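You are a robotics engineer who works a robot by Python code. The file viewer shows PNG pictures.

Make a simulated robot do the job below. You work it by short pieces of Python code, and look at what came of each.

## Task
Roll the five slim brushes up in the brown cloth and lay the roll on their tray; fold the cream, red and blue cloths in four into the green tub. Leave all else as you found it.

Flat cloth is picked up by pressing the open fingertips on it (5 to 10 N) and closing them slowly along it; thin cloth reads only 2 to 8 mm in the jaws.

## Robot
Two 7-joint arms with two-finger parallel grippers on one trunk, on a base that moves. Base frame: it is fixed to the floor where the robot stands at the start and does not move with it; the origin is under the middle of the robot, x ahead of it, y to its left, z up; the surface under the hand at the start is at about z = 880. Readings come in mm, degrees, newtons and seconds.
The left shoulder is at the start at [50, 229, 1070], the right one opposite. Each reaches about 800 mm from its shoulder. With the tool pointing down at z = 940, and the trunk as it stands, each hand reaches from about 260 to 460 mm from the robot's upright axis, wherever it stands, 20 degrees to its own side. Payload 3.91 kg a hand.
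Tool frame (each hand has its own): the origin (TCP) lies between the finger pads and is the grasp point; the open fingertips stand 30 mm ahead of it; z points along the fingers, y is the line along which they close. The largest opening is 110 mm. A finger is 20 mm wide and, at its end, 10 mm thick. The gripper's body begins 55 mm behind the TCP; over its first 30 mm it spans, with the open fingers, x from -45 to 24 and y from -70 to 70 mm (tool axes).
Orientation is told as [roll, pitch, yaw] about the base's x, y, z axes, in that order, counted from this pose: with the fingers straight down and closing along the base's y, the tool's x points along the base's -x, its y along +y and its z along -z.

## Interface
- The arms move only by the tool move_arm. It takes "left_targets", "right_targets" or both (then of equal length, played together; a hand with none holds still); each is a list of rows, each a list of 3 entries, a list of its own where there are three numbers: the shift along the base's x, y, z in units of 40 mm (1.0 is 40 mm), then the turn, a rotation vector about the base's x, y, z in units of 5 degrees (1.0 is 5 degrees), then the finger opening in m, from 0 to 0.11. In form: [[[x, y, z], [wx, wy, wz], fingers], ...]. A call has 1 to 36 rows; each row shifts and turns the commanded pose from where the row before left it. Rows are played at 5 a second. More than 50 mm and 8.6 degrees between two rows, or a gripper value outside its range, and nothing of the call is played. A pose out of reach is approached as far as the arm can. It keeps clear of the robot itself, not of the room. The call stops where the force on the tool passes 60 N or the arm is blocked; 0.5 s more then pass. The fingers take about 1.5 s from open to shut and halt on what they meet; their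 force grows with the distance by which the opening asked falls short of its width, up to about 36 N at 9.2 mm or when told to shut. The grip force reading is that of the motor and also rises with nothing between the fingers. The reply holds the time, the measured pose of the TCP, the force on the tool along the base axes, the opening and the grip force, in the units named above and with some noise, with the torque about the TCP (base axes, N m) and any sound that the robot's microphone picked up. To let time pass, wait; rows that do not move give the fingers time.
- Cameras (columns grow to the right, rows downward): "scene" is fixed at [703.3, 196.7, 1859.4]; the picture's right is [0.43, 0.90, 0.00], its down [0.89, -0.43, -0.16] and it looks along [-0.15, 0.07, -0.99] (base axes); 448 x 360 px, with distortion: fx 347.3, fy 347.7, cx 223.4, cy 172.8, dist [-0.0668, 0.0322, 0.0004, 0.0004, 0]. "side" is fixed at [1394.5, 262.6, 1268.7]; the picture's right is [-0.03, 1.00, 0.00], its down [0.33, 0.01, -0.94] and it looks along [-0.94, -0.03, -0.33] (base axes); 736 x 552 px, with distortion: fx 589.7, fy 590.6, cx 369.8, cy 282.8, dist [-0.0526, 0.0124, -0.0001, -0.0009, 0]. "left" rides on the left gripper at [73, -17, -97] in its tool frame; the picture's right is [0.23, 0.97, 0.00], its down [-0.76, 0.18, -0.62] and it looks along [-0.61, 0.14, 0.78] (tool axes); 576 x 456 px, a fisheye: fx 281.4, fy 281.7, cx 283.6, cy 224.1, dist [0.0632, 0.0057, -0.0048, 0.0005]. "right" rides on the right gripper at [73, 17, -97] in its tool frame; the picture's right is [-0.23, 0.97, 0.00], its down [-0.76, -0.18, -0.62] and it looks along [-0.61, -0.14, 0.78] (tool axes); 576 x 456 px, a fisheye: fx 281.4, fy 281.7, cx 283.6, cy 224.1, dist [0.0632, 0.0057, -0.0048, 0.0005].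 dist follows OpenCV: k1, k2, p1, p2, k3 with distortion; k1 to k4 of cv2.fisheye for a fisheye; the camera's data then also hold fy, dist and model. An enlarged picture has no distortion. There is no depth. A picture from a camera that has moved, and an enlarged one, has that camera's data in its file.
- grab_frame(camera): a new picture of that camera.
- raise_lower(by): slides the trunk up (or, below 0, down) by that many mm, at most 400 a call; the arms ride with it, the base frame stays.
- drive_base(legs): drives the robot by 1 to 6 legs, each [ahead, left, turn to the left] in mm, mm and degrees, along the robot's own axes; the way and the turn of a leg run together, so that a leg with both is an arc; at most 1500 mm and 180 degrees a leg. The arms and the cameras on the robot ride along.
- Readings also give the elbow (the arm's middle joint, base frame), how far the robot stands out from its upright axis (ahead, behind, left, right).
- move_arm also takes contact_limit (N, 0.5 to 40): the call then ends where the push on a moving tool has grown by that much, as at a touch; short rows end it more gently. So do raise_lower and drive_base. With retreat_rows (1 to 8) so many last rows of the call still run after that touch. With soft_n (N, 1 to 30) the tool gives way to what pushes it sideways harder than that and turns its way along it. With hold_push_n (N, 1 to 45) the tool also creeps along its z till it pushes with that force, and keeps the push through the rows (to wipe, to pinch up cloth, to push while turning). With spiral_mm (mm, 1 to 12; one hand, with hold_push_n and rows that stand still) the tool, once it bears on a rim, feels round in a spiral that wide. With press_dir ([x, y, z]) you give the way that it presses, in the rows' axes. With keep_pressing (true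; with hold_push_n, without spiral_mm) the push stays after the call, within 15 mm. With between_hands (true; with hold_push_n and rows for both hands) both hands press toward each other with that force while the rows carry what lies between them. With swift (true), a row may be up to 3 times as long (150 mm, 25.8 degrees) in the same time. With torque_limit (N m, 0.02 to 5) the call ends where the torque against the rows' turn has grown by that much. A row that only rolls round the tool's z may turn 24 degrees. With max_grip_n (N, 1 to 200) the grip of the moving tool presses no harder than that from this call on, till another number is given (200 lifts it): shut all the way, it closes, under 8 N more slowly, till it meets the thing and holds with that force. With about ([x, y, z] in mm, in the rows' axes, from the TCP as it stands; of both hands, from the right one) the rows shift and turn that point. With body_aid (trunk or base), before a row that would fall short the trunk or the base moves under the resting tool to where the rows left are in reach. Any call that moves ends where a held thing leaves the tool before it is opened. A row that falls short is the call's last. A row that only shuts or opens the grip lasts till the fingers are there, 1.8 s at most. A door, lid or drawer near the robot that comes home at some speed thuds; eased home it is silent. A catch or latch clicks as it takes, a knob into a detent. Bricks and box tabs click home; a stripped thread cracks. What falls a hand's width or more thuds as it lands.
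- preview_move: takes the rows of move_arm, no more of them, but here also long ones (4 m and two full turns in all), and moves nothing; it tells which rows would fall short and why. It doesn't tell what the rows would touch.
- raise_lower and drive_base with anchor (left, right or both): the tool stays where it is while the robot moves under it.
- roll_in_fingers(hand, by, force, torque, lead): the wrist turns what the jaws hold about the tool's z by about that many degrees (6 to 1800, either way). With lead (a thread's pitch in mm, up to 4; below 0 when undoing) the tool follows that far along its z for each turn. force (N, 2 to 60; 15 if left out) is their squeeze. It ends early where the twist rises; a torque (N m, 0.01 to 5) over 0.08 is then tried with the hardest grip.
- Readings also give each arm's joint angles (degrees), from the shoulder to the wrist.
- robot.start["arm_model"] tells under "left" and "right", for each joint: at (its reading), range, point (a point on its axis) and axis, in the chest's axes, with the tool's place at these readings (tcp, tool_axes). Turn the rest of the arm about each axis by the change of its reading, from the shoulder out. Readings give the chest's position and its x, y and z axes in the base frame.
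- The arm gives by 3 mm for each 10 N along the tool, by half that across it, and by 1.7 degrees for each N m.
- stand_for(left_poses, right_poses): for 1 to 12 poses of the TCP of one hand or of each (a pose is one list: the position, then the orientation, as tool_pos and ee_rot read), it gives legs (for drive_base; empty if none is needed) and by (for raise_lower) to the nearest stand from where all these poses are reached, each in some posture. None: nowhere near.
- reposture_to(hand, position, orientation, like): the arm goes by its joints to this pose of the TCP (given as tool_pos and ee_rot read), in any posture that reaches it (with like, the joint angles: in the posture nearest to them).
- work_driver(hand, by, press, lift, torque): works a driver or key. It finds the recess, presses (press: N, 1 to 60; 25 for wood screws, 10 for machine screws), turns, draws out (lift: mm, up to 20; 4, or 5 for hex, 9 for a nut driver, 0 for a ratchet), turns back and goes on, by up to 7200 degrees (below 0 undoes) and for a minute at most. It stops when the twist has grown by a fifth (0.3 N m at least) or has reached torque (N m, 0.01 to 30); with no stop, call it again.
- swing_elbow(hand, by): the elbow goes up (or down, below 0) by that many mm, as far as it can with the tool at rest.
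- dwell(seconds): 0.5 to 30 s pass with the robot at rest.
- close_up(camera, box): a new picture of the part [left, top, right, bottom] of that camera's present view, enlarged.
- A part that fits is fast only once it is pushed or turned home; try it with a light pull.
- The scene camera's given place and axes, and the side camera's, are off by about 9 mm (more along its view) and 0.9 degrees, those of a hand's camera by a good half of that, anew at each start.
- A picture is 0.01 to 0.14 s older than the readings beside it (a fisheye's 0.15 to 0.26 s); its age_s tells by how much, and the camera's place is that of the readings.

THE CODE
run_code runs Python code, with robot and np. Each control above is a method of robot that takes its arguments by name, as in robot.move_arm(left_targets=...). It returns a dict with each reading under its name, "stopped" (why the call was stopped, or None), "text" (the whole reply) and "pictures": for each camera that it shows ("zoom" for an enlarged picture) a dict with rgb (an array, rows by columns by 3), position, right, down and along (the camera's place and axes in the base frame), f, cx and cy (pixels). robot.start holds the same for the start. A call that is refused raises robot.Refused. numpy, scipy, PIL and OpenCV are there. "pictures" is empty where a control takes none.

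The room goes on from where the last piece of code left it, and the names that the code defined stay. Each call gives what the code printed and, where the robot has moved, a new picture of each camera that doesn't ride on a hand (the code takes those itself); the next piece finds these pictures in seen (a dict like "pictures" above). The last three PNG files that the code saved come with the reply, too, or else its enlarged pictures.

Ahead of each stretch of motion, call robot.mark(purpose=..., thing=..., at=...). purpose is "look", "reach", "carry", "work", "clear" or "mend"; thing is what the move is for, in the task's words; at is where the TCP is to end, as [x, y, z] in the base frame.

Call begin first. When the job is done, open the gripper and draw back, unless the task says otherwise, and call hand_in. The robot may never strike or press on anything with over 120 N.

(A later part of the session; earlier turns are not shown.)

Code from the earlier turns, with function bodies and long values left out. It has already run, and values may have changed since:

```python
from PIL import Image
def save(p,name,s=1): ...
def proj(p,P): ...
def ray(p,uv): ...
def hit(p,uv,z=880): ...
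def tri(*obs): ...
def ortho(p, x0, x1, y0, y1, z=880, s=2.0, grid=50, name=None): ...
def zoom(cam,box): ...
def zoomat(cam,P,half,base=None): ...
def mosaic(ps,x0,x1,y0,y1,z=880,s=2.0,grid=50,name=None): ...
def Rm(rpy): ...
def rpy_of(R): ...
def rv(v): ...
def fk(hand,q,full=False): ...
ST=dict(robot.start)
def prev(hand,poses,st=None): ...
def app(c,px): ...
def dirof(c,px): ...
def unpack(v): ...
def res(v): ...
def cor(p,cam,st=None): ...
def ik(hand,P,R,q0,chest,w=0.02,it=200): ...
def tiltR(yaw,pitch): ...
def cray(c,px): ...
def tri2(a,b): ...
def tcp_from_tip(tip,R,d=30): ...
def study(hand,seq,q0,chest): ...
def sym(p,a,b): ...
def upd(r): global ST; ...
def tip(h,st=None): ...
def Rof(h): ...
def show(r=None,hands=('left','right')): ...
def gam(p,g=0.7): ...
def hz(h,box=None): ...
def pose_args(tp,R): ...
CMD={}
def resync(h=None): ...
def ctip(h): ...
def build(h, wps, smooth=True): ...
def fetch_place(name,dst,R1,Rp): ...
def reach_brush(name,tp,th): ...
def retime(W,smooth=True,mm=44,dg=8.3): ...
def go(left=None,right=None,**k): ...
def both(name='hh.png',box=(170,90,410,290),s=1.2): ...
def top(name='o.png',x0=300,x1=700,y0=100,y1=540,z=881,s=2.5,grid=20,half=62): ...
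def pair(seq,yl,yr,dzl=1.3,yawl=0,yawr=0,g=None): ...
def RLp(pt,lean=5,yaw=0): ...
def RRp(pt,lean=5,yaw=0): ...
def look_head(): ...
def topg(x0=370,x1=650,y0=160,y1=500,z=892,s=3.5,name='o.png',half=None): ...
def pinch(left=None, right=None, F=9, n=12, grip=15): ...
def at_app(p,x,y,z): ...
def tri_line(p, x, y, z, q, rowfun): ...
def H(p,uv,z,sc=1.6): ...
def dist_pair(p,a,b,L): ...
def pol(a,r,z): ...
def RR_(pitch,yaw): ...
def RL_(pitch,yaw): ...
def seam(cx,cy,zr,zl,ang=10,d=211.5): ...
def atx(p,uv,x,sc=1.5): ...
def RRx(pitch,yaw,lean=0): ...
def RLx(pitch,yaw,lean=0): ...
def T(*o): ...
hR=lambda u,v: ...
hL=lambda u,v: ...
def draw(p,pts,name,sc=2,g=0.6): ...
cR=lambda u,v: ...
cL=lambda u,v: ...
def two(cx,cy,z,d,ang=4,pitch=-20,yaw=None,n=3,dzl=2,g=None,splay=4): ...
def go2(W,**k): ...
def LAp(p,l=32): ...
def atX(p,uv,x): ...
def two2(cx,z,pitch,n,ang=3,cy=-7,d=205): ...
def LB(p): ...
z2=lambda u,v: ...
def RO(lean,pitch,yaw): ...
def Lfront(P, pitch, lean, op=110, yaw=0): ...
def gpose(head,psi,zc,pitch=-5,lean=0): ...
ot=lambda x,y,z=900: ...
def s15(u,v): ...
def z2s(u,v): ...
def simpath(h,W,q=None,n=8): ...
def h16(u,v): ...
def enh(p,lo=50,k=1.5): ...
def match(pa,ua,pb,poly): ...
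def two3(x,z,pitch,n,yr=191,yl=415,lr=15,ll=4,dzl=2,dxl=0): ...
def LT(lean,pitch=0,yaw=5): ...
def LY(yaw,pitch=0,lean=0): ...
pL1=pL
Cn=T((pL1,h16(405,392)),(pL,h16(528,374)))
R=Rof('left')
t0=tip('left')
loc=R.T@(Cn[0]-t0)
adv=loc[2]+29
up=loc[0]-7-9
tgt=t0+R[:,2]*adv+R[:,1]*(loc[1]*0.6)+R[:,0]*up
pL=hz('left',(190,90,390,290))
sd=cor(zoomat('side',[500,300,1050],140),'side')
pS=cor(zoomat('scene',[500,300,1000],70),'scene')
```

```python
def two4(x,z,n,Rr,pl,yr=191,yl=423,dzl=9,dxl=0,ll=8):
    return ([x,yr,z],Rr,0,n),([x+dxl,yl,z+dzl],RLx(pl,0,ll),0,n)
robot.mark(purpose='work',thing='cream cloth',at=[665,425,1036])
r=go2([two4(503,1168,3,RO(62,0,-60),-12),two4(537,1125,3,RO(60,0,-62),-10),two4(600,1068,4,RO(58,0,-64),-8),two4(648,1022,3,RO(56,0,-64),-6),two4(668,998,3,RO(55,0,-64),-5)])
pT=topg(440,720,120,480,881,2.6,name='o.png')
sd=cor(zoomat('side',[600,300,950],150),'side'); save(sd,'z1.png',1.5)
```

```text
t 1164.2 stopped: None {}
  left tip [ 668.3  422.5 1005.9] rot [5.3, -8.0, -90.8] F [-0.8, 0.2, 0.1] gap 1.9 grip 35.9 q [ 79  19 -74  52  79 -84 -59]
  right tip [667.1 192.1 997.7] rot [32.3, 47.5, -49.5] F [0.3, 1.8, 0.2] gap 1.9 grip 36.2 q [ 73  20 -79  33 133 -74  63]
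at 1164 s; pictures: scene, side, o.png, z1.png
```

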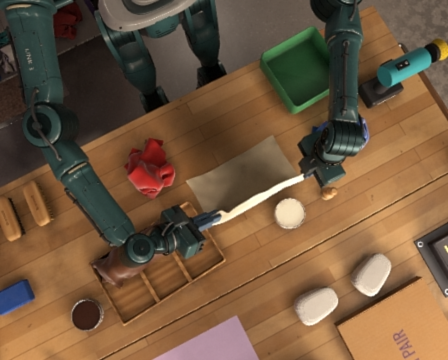

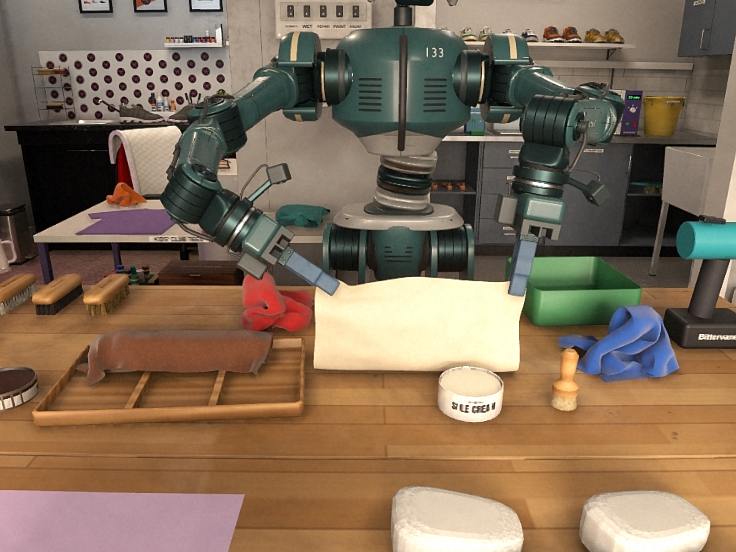

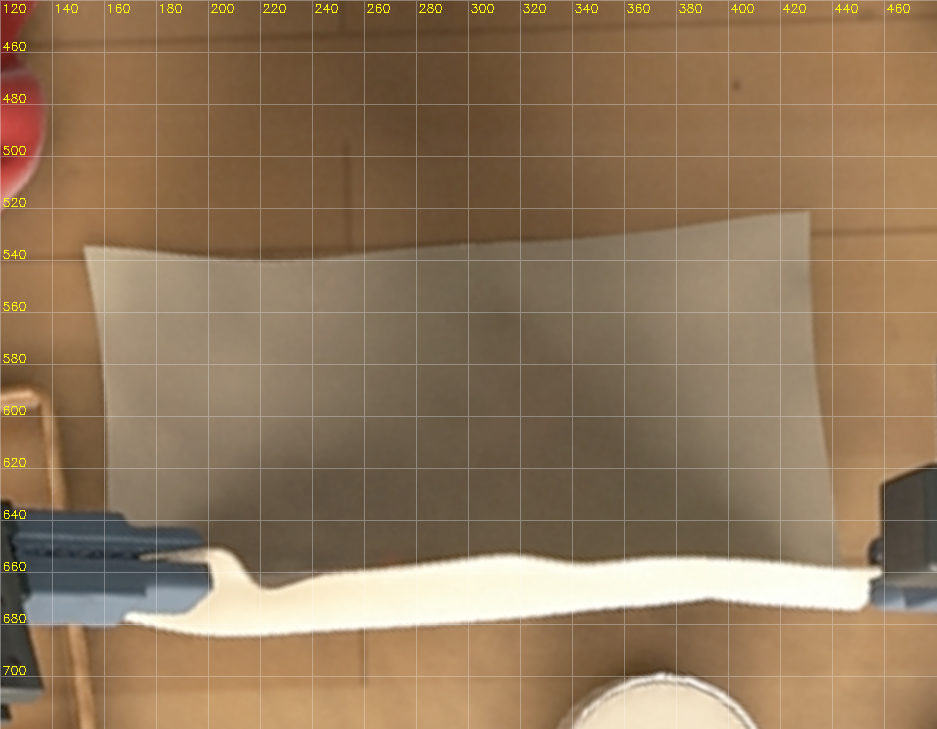

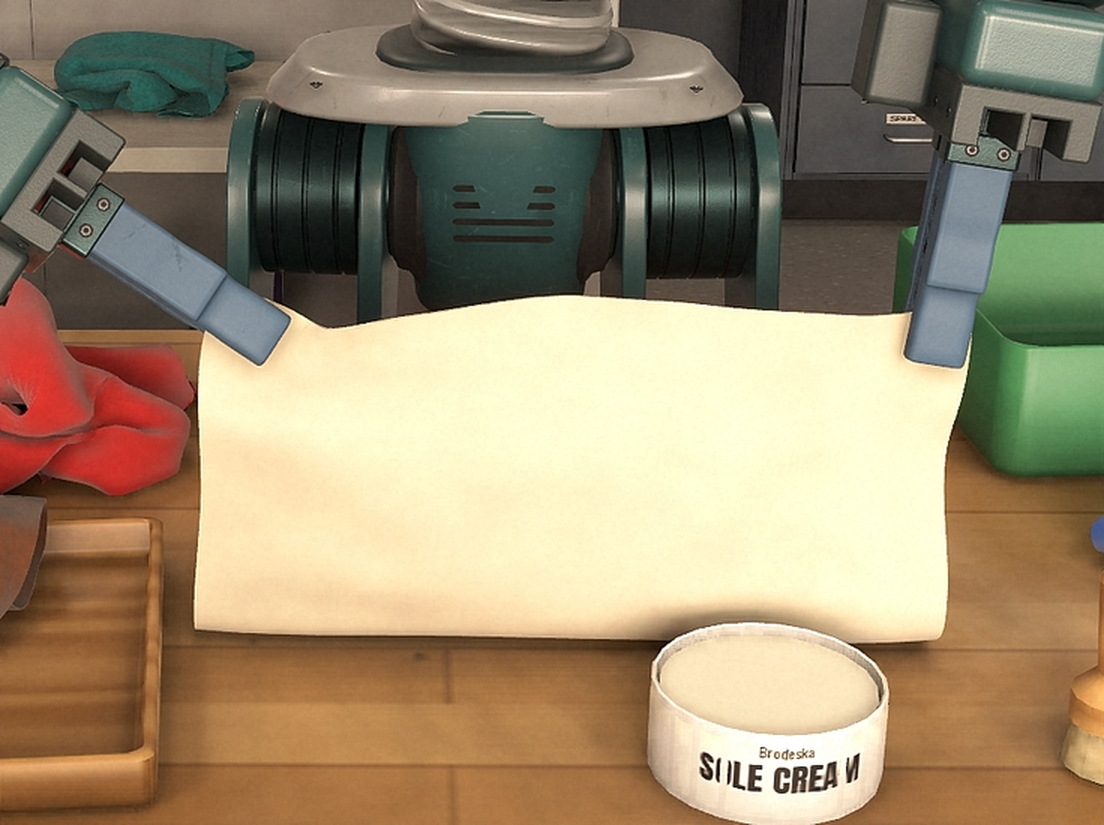

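```python
robot.mark(purpose='work',thing='cream cloth',at=[520,412,925])
r=go2([two4(672,984,2,RO(52,0,-58),-6,yr=189,yl=421,dzl=7,dxl=-4),
       two4(635,975,3,RO(46,0,-42),-16,yr=185,yl=418,dzl=5,dxl=-8),
       two4(595,948,3,RO(40,0,-24),-27,yr=180,yl=414,dzl=3,dxl=-11),
       two4(562,914,3,RO(34,0,-6),-35,yr=177,yl=411,dzl=1,dxl=-12),
       two4(552,901,2,RO(33,0,0),-36,yr=176,yl=411,dzl=1,dxl=-12)])
pT=topg(440,720,120,480,881,2.6,name='o.png')
sd=cor(zoomat('side',[580,300,930],150),'side'); save(sd,'z1.png',1.5)
pR,pL=both(box=(150,40,430,320),s=1.0)
```

```text
t 1167.3 stopped: None {}
  left tip [539.9 408.5 902.1] rot [36.2, -6.8, -94.8] F [-0.4, -3.2, -0.5] gap 1.9 grip 35.9 q [ 57  43 -86 110  27 -62 -13]
  right tip [550.8 178.4 900.6] rot [33.4, -0.2, 0.0] F [-0.2, 4.5, 0.2] gap 1.9 grip 35.8 q [ 70  39 -93  80 107 -52  28]
at 1167 s; pictures: scene, side, o.png, z1.png, hh.png
```

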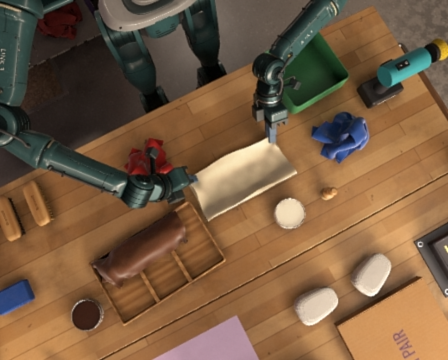

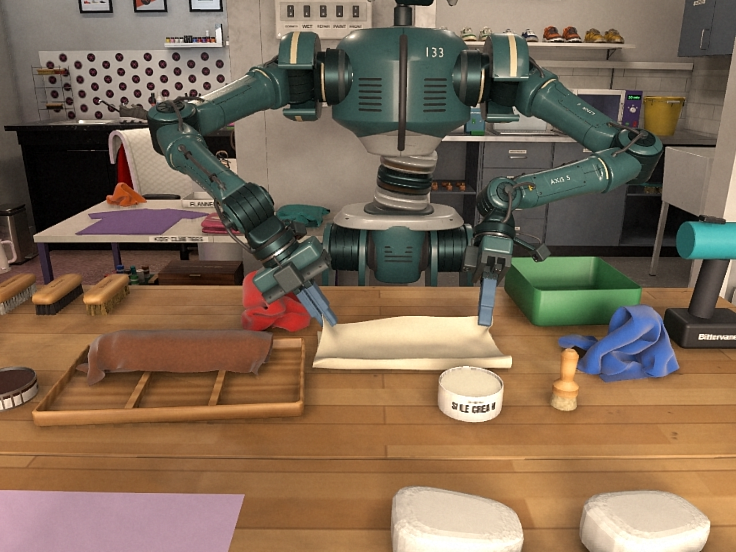

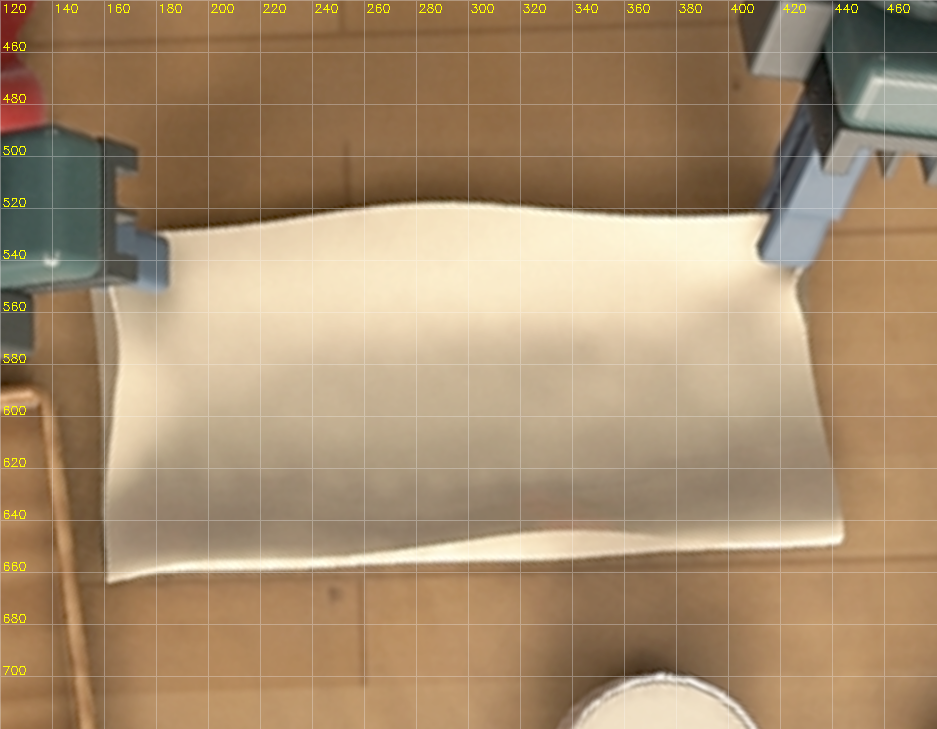

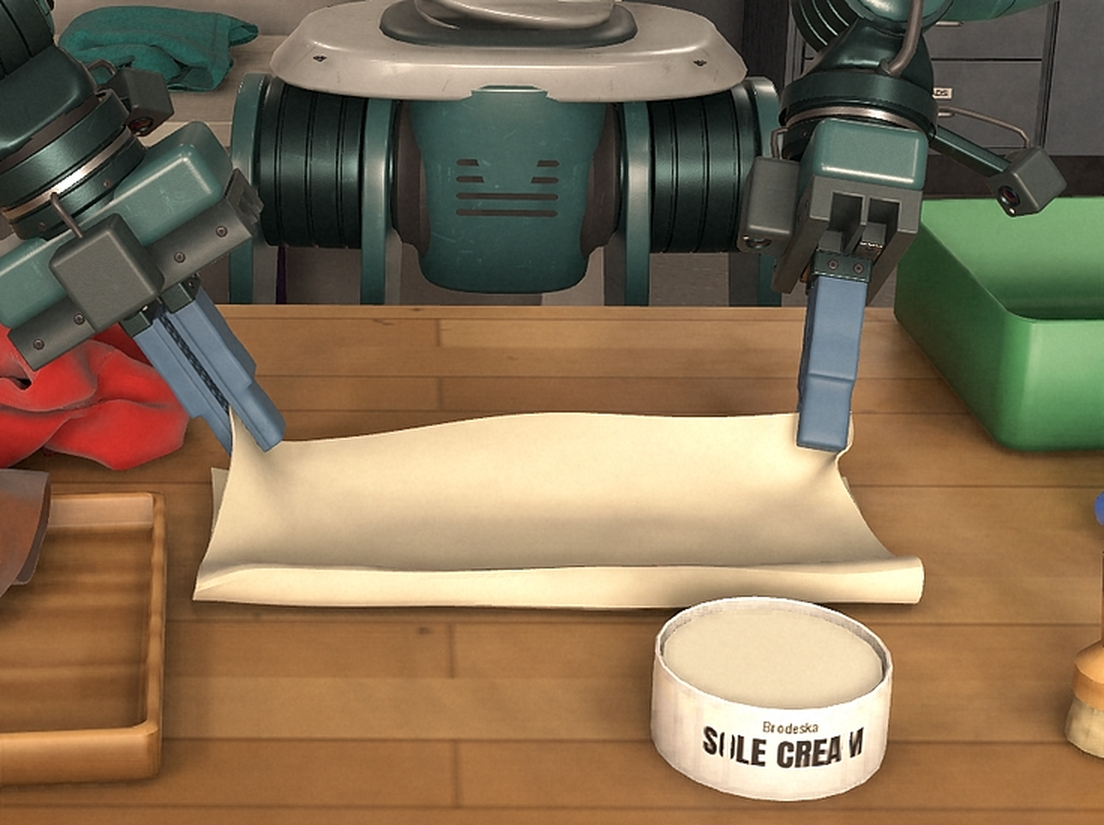

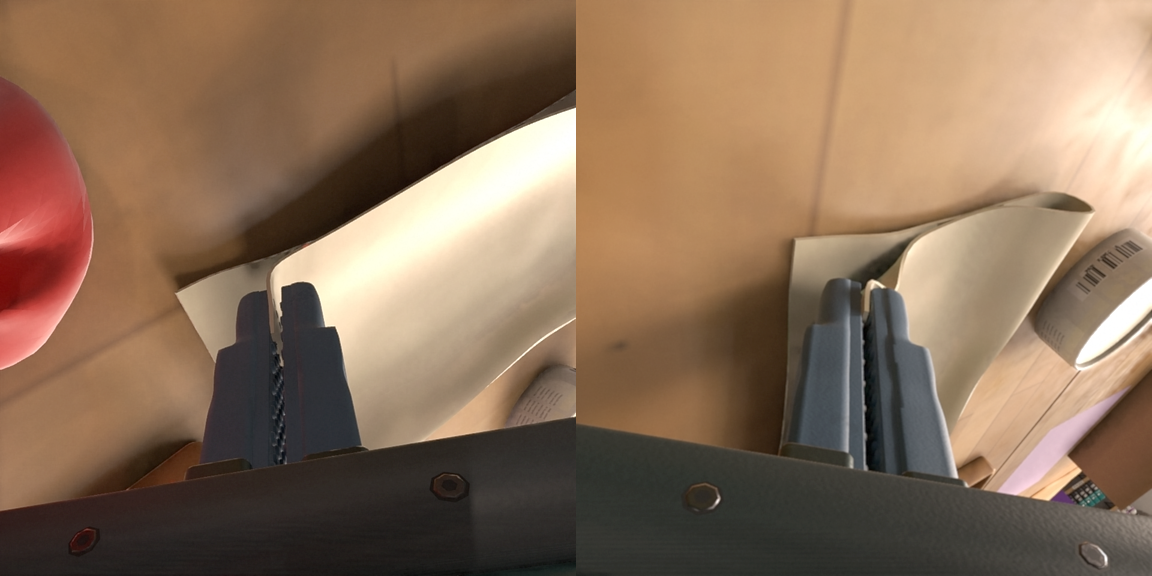

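```python
robot.mark(purpose='clear',thing='cream cloth',at=[500,350,1010])
r=go(right=[([552,179,902],None,14,2),([548,150,925],None,18,3),([525,130,990],RO(15,-5,25),30,3),([470,95,1040],RO(0,-10,60),40,4)],
     left=[([538,410,903],None,14,2),([505,410,911],None,18,3),([495,395,965],RLx(-25,20,4),40,3),([520,345,985],RLx(-15,60,0),65,4)])
pT=topg(440,720,120,480,881,2.6,name='o.png')
sd=cor(zoomat('side',[580,300,930],150),'side'); save(sd,'z1.png',1.5)
```

```text
t 1171.4 stopped: None {}
  left tip [520.5 344.8 985.4] rot [15.1, 0.1, -29.9] F [0.1, 1.8, 0.1] gap 64.8 grip 0.0 q [  73   15  -80   90   62 -105   41]
  right tip [ 469.6   95.4 1039.9] rot [-8.7, -5.2, 60.5] F [0.4, -0.4, -0.3] gap 38.8 grip 0.1 q [  96   53 -100  119   82  -80    7]
at 1171 s; pictures: scene, side, o.png, z1.png
```

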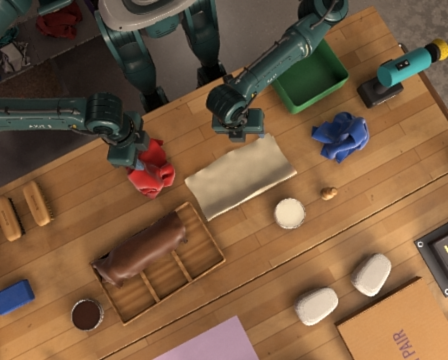

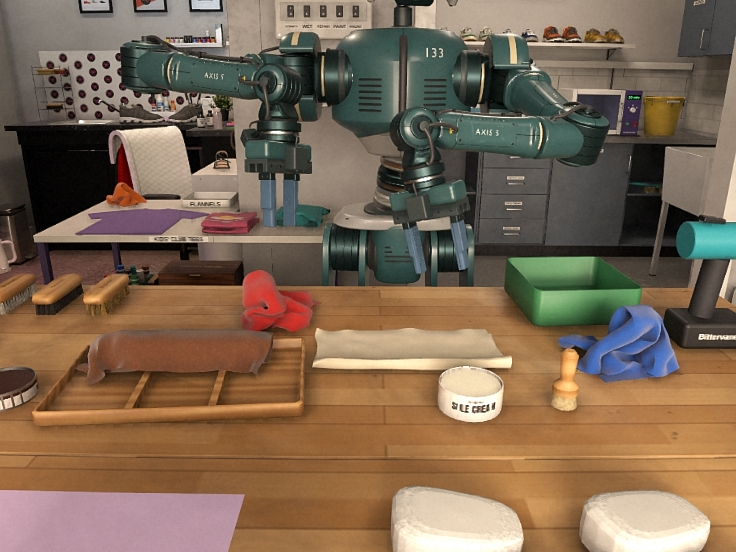

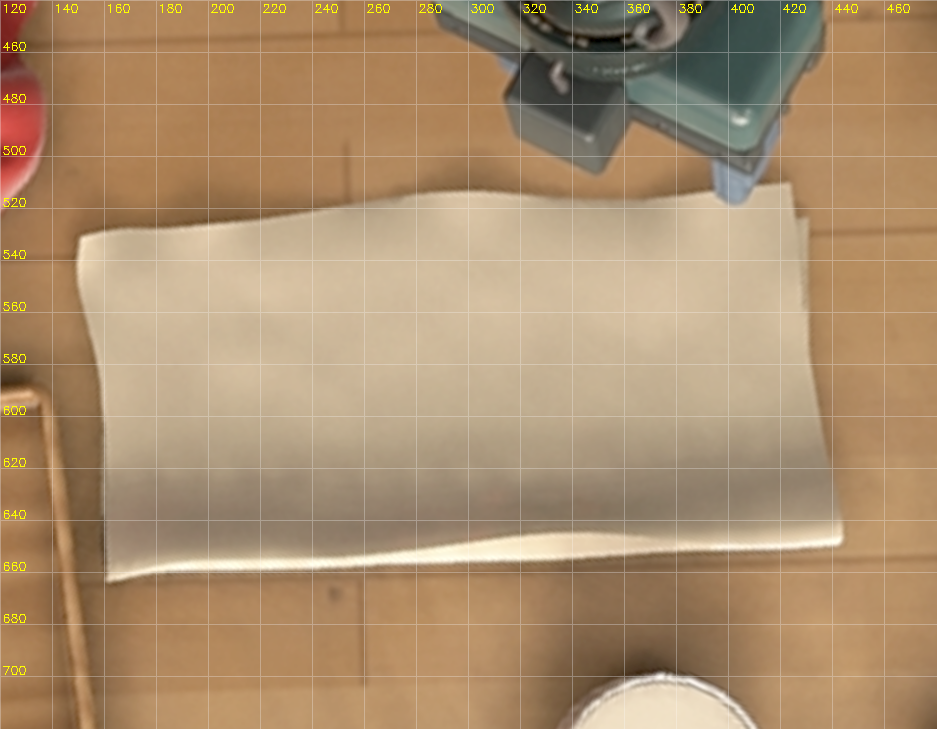

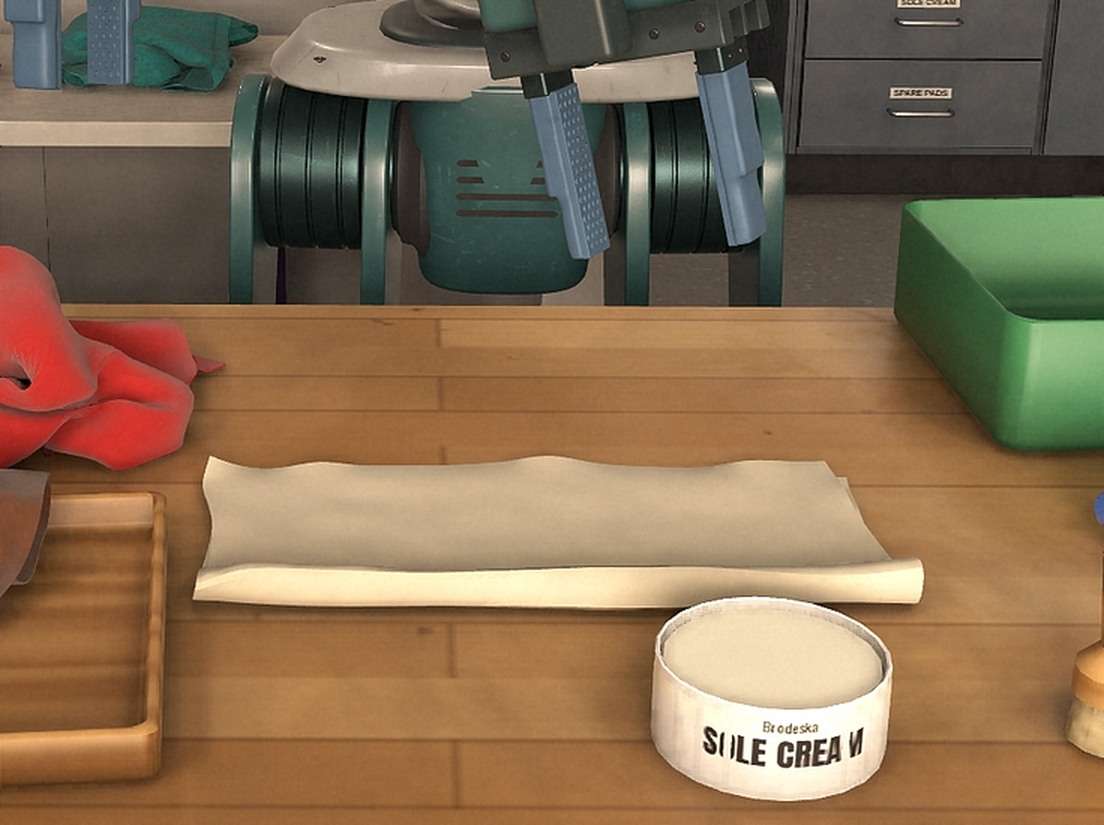

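```python
robot.mark(purpose='reach',thing='cream cloth middle',at=[581,294,917])
r=go(left=[([578,299,925],RR_(-8,0),84,4),([585,294,891],RR_(-7,4),84,3)])
robot.mark(purpose='work',thing='cream cloth',at=[581,294,915])
r=go(left=[(None,None,84,3)],hold_push_n=8,press_dir=[0,0,-1],check=False,max_grip_n=200)
CMD['left'][2]=84
r=go(left=[(None,None,0,8)],hold_push_n=8,press_dir=[0,0,-1],check=False,smooth=False)
CMD['left'][2]=0
pL=hz('left',(130,20,450,340)); save(pL,'o.png',1.6)
sd=cor(zoomat('side',[580,295,920],140),'side'); save(sd,'z1.png',1.5)
```

```text
t 1173.6 stopped: None {}
  left tip [585.5 294.3 890.2] rot [0.1, -6.9, 4.1] F [-0.3, 1.7, 0.1] gap 83.8 grip 0.1 q [ 62   5 -74  63  54 -85  59]
t 1174.4 stopped: None {}
  left tip [585.6 294.1 886.1] rot [0.1, -7.0, 4.2] F [-2.2, 3.6, 10.2] gap 83.8 grip 0.0 q [ 62   5 -74  62  53 -84  59]
t 1182.6 stopped: None {}
  left tip [585.3 292.3 886.1] rot [-0.2, -7.0, 4.1] F [-0.9, 0.1, 8.5] gap 6.1 grip 18.9 q [ 62   5 -74  62  53 -84  58]
at 1183 s; pictures: scene, side, o.png, z1.png
```

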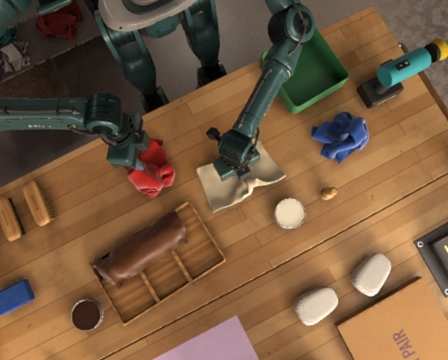

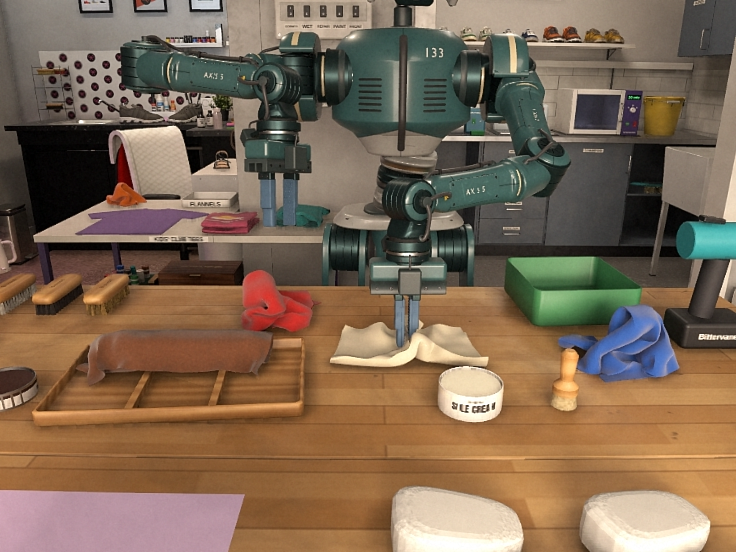

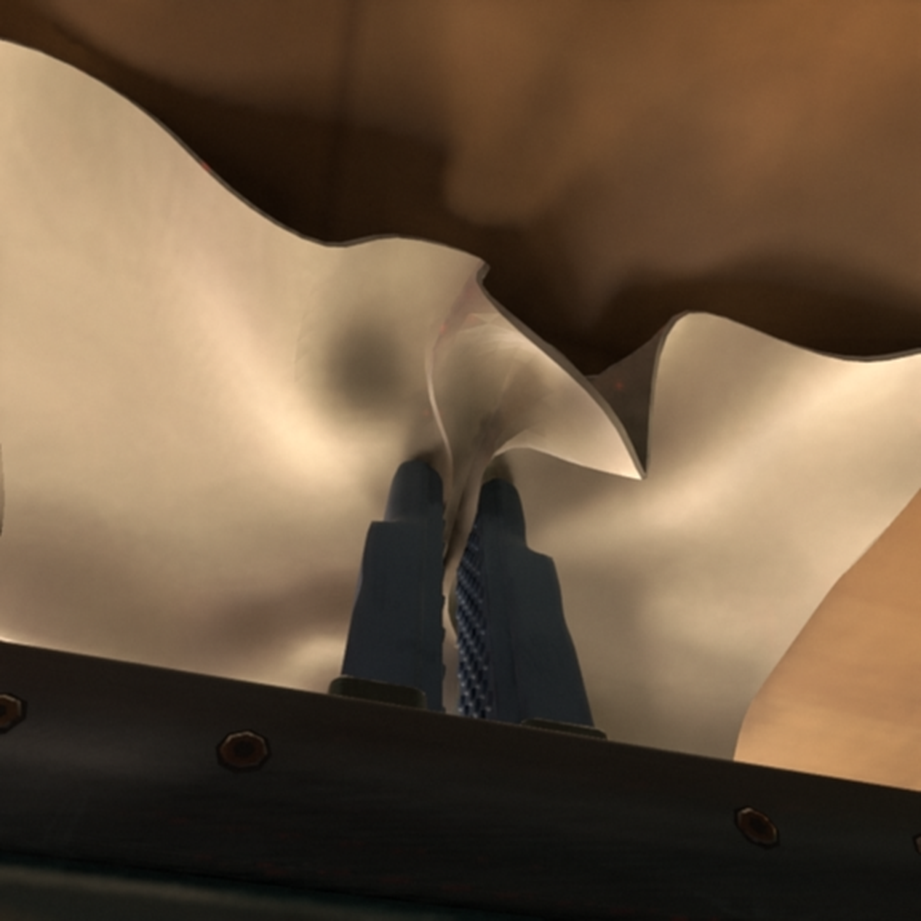

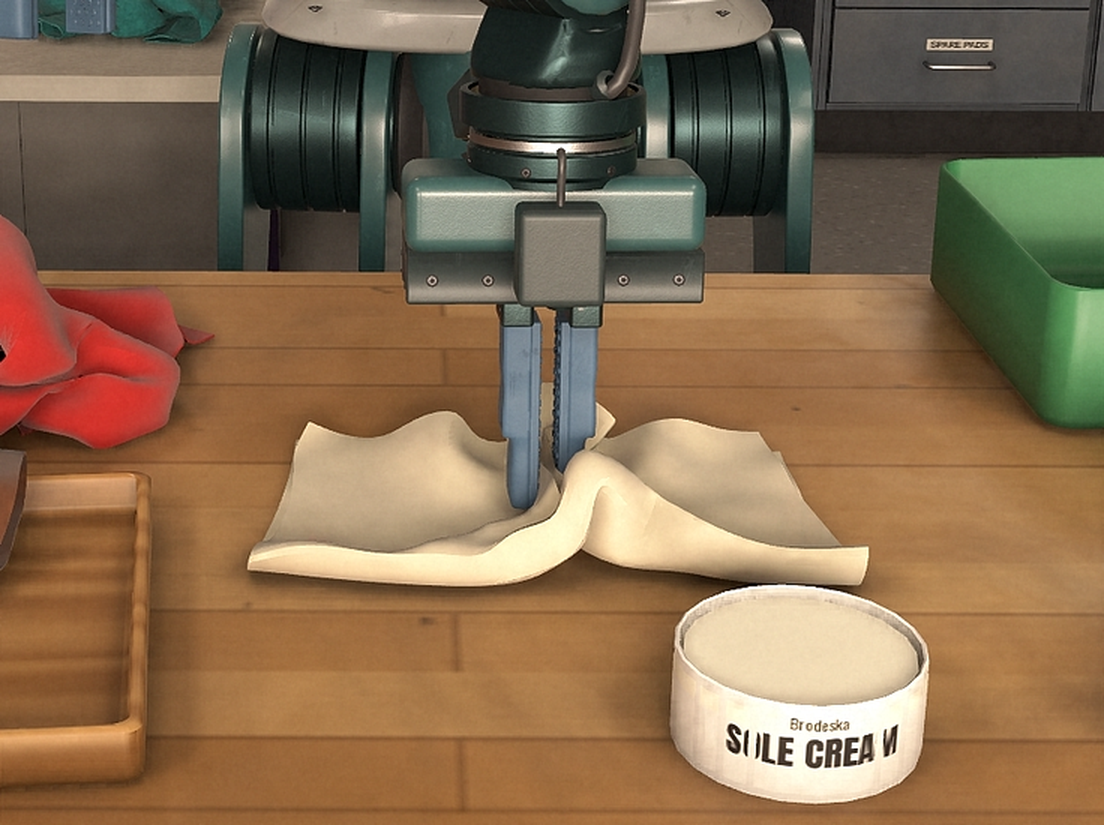

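```python
robot.mark(purpose='carry',thing='cream cloth',at=[500,380,1120])
resync('left'); CMD['left'][2]=0
r=go(left=[([580,296,965],None,0,5),([570,303,1035],RR_(-6,4),0,4),([500,380,1095],RR_(-4,5),0,5)])
pL=hz('left',(130,20,450,340)); save(pL,'o.png',1.6)
sd=cor(zoomat('side',[500,380,1020],100),'side'); save(sd,'z1.png',1.5)
pS=cor(zoomat('scene',[500,380,1020],45),'scene'); save(pS,'z2.png',2)
```

```text
t 1185.9 stopped: None {}
  left tip [ 499.5  381.4 1090.9] rot [0.2, -4.1, 5.2] F [-0.3, 1.6, 0.1] gap 6.1 grip 18.4 q [  87   30  -78  102   86 -100   76]
at 1187 s; pictures: scene, side, o.png, z1.png, z2.png
```

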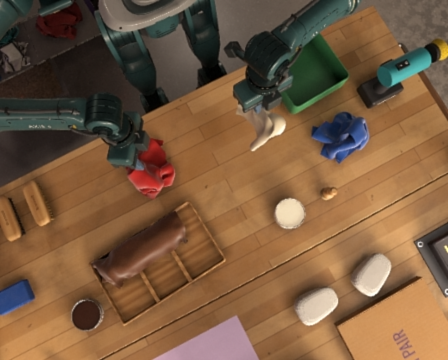

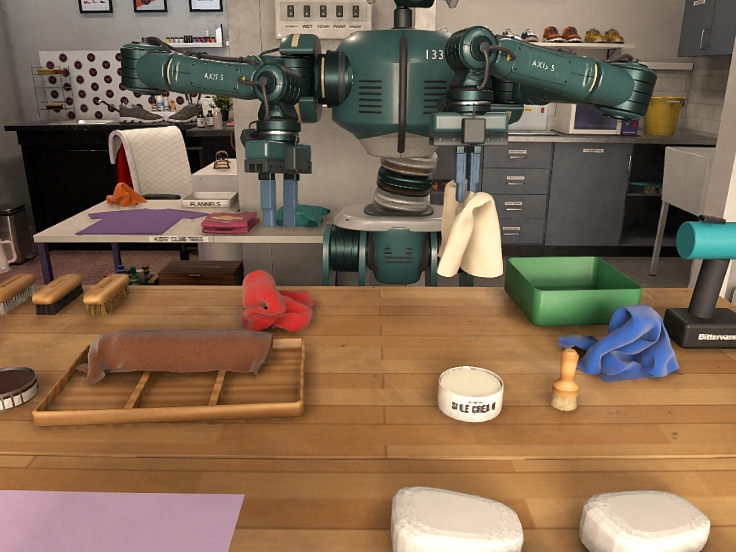

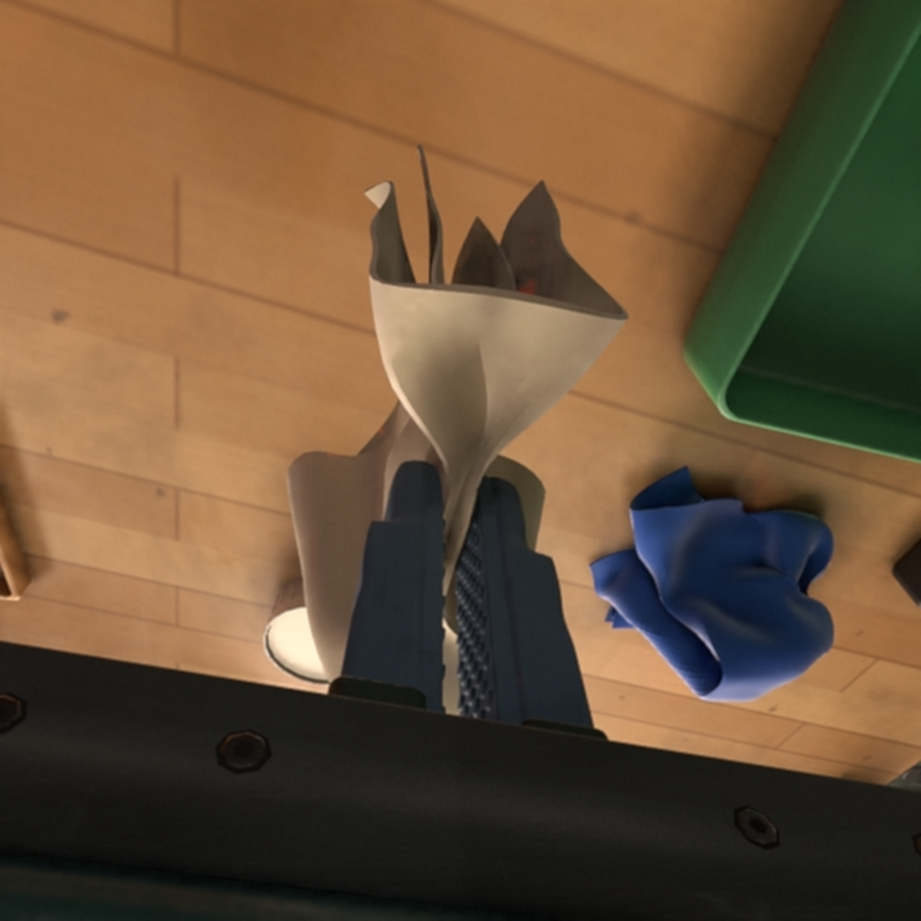

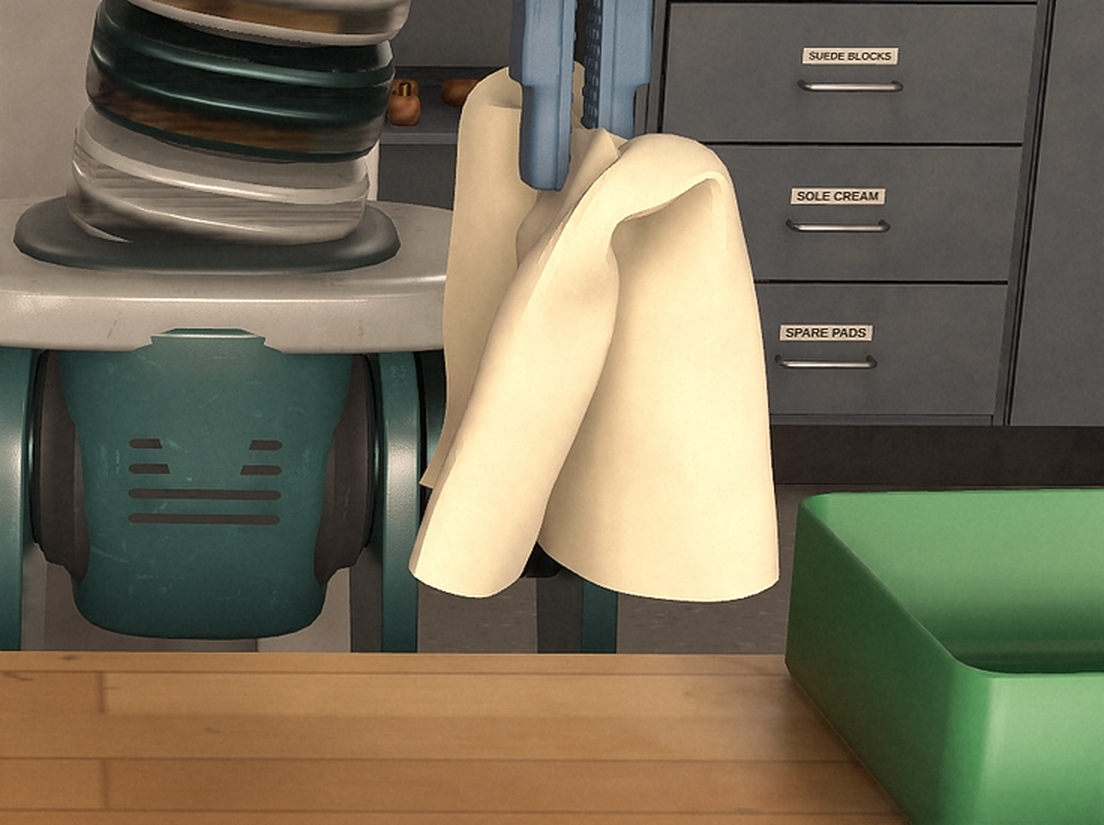

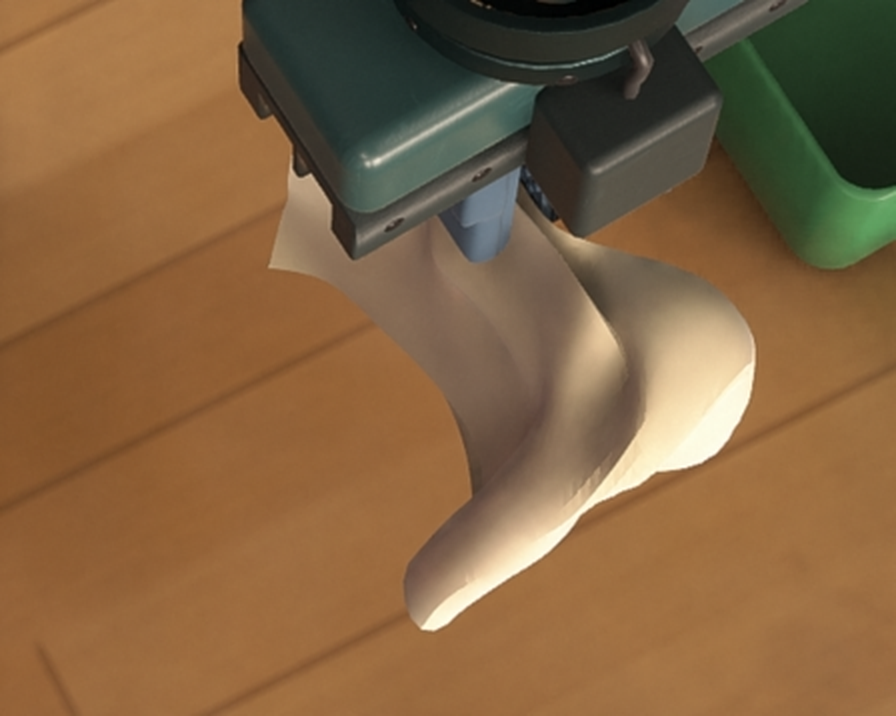

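```python
robot.mark(purpose='carry',thing='cream cloth into green tub',at=[402,627,968])
resync('left'); CMD['left'][2]=0
r=go(left=[([428,435,1058],LT(5),0,4),([411,508,1022],LT(15),0,3),([406,565,980],LT(28),0,3),([404,603,947],LT(35),0,3)])
pL=hz('left',(100,0,480,380)); Image.fromarray(gam(pL,0.7)).resize((922,922),Image.LANCZOS).save('z2.png')
sd=cor(zoomat('side',[410,560,950],100),'side'); save(sd,'z1.png',1.2)
pT=topg(290,520,460,720,900,3.5,name='o.png')
```

```text
t 1190.4 stopped: None {}
  left tip [404.8 604.3 946.3] rot [-34.9, -0.1, 4.9] F [-1.5, 2.2, -0.1] gap 5.4 grip 35.8 q [ 51  85 -76 107 116 -55  10]
at 1190 s; pictures: scene, side, z2.png, z1.png, o.png
```

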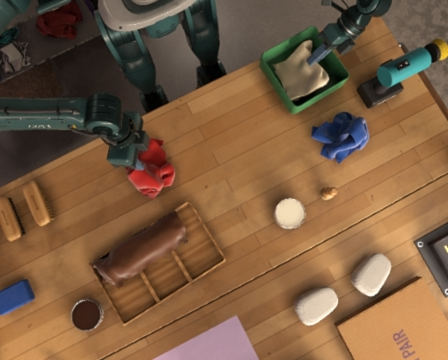

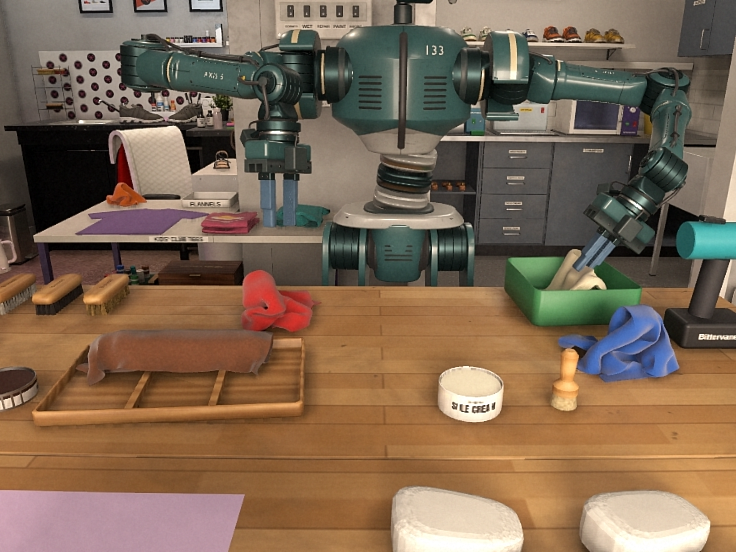

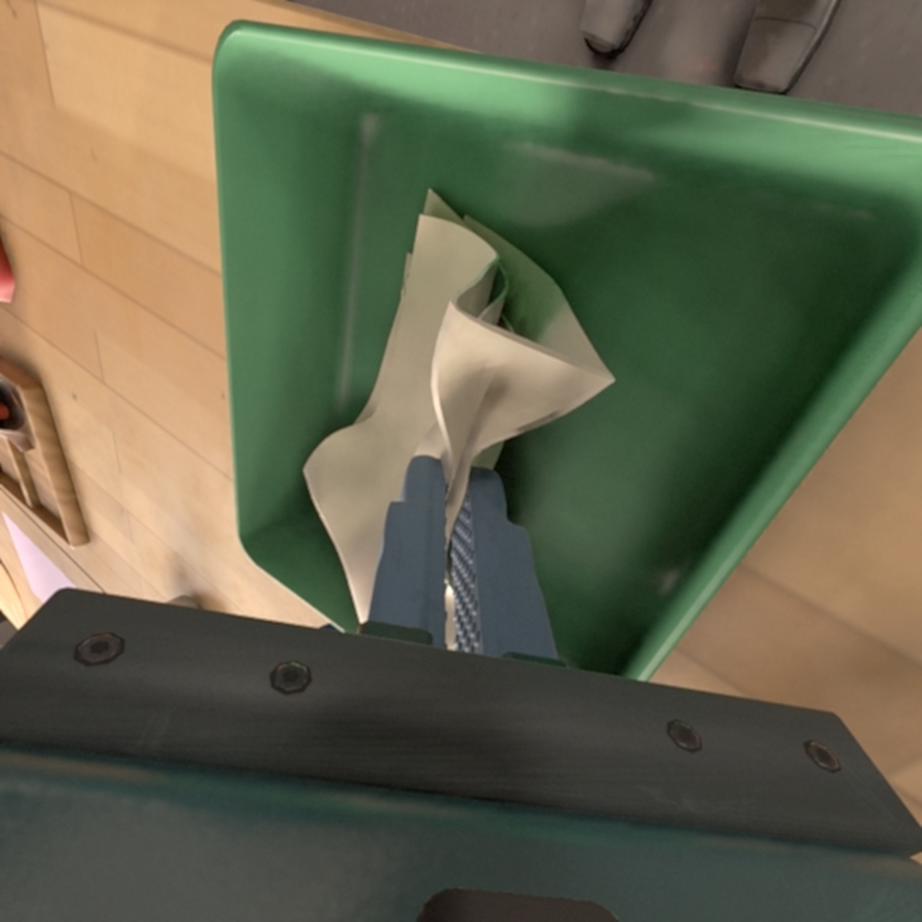

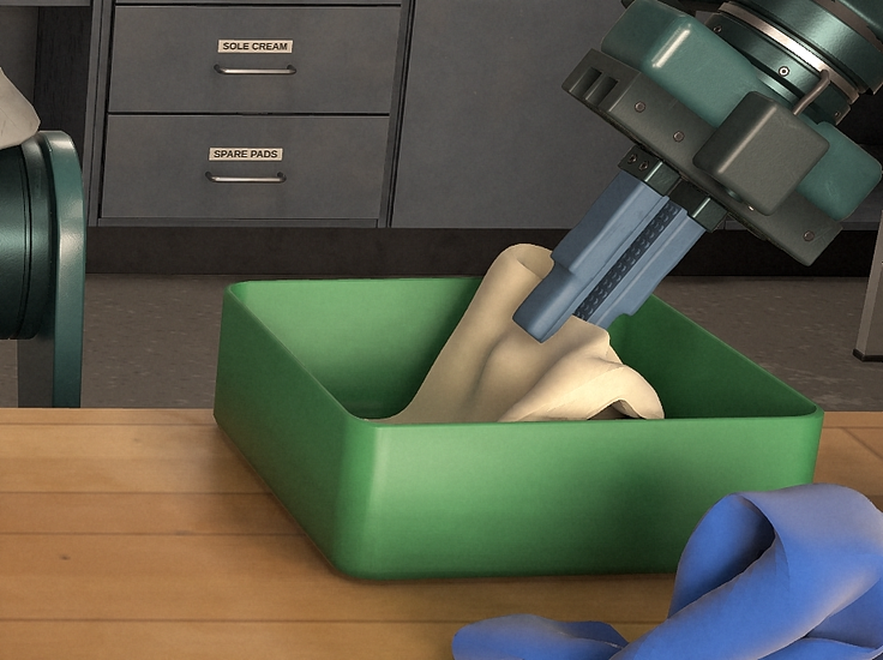

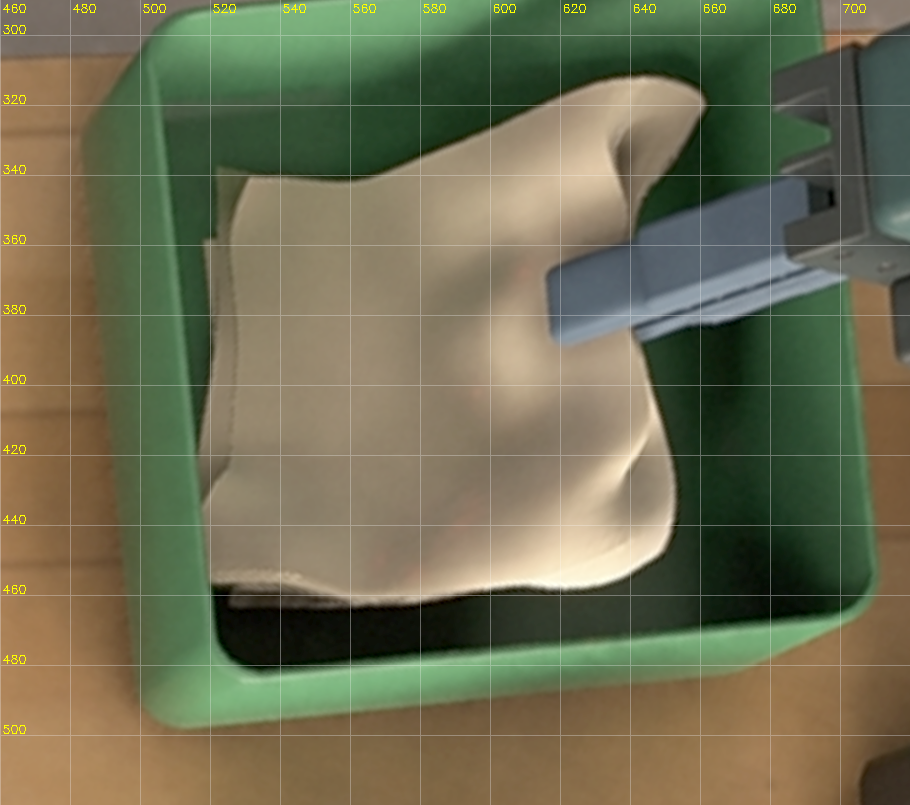

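```python
robot.mark(purpose='carry',thing='cream cloth into green tub',at=[400,647,938])
r=go(left=[([402,626,928],LT(32),0,2),([400,636,910],LT(25),0,3)],contact_limit=6)
robot.mark(purpose='clear',thing='cream cloth',at=[400,650,1050])
r=go(left=[([400,637,913],LT(24),14,2),([399,650,945],LT(22),16,3),([405,620,1020],LT(5),30,4)])
pL=hz('left',(100,0,480,380)); Image.fromarray(gam(pL,0.7)).resize((922,922),Image.LANCZOS).save('z2.png')
sd=cor(zoomat('side',[410,580,940],100),'side'); save(sd,'z1.png',1.2)
pT=topg(290,520,460,720,895,3.5,name='o.png')
```

```text
t 1192.7 stopped: None {}
  left tip [400.9 636.3 909.9] rot [-25.0, 0.0, 4.8] F [-1.1, 2.0, 0.1] gap 5.4 grip 35.4 q [ 50  83 -77 106 104 -55  16]
t 1195.0 stopped: None {}
  left tip [ 406.   621.5 1020.8] rot [-5.0, 0.0, 5.2] F [-0.7, 1.8, 0.0] gap 29.8 grip 0.0 q [ 67  80 -72 121  88 -85  45]
at 1195 s; pictures: scene, side, z2.png, z1.png, o.png
```

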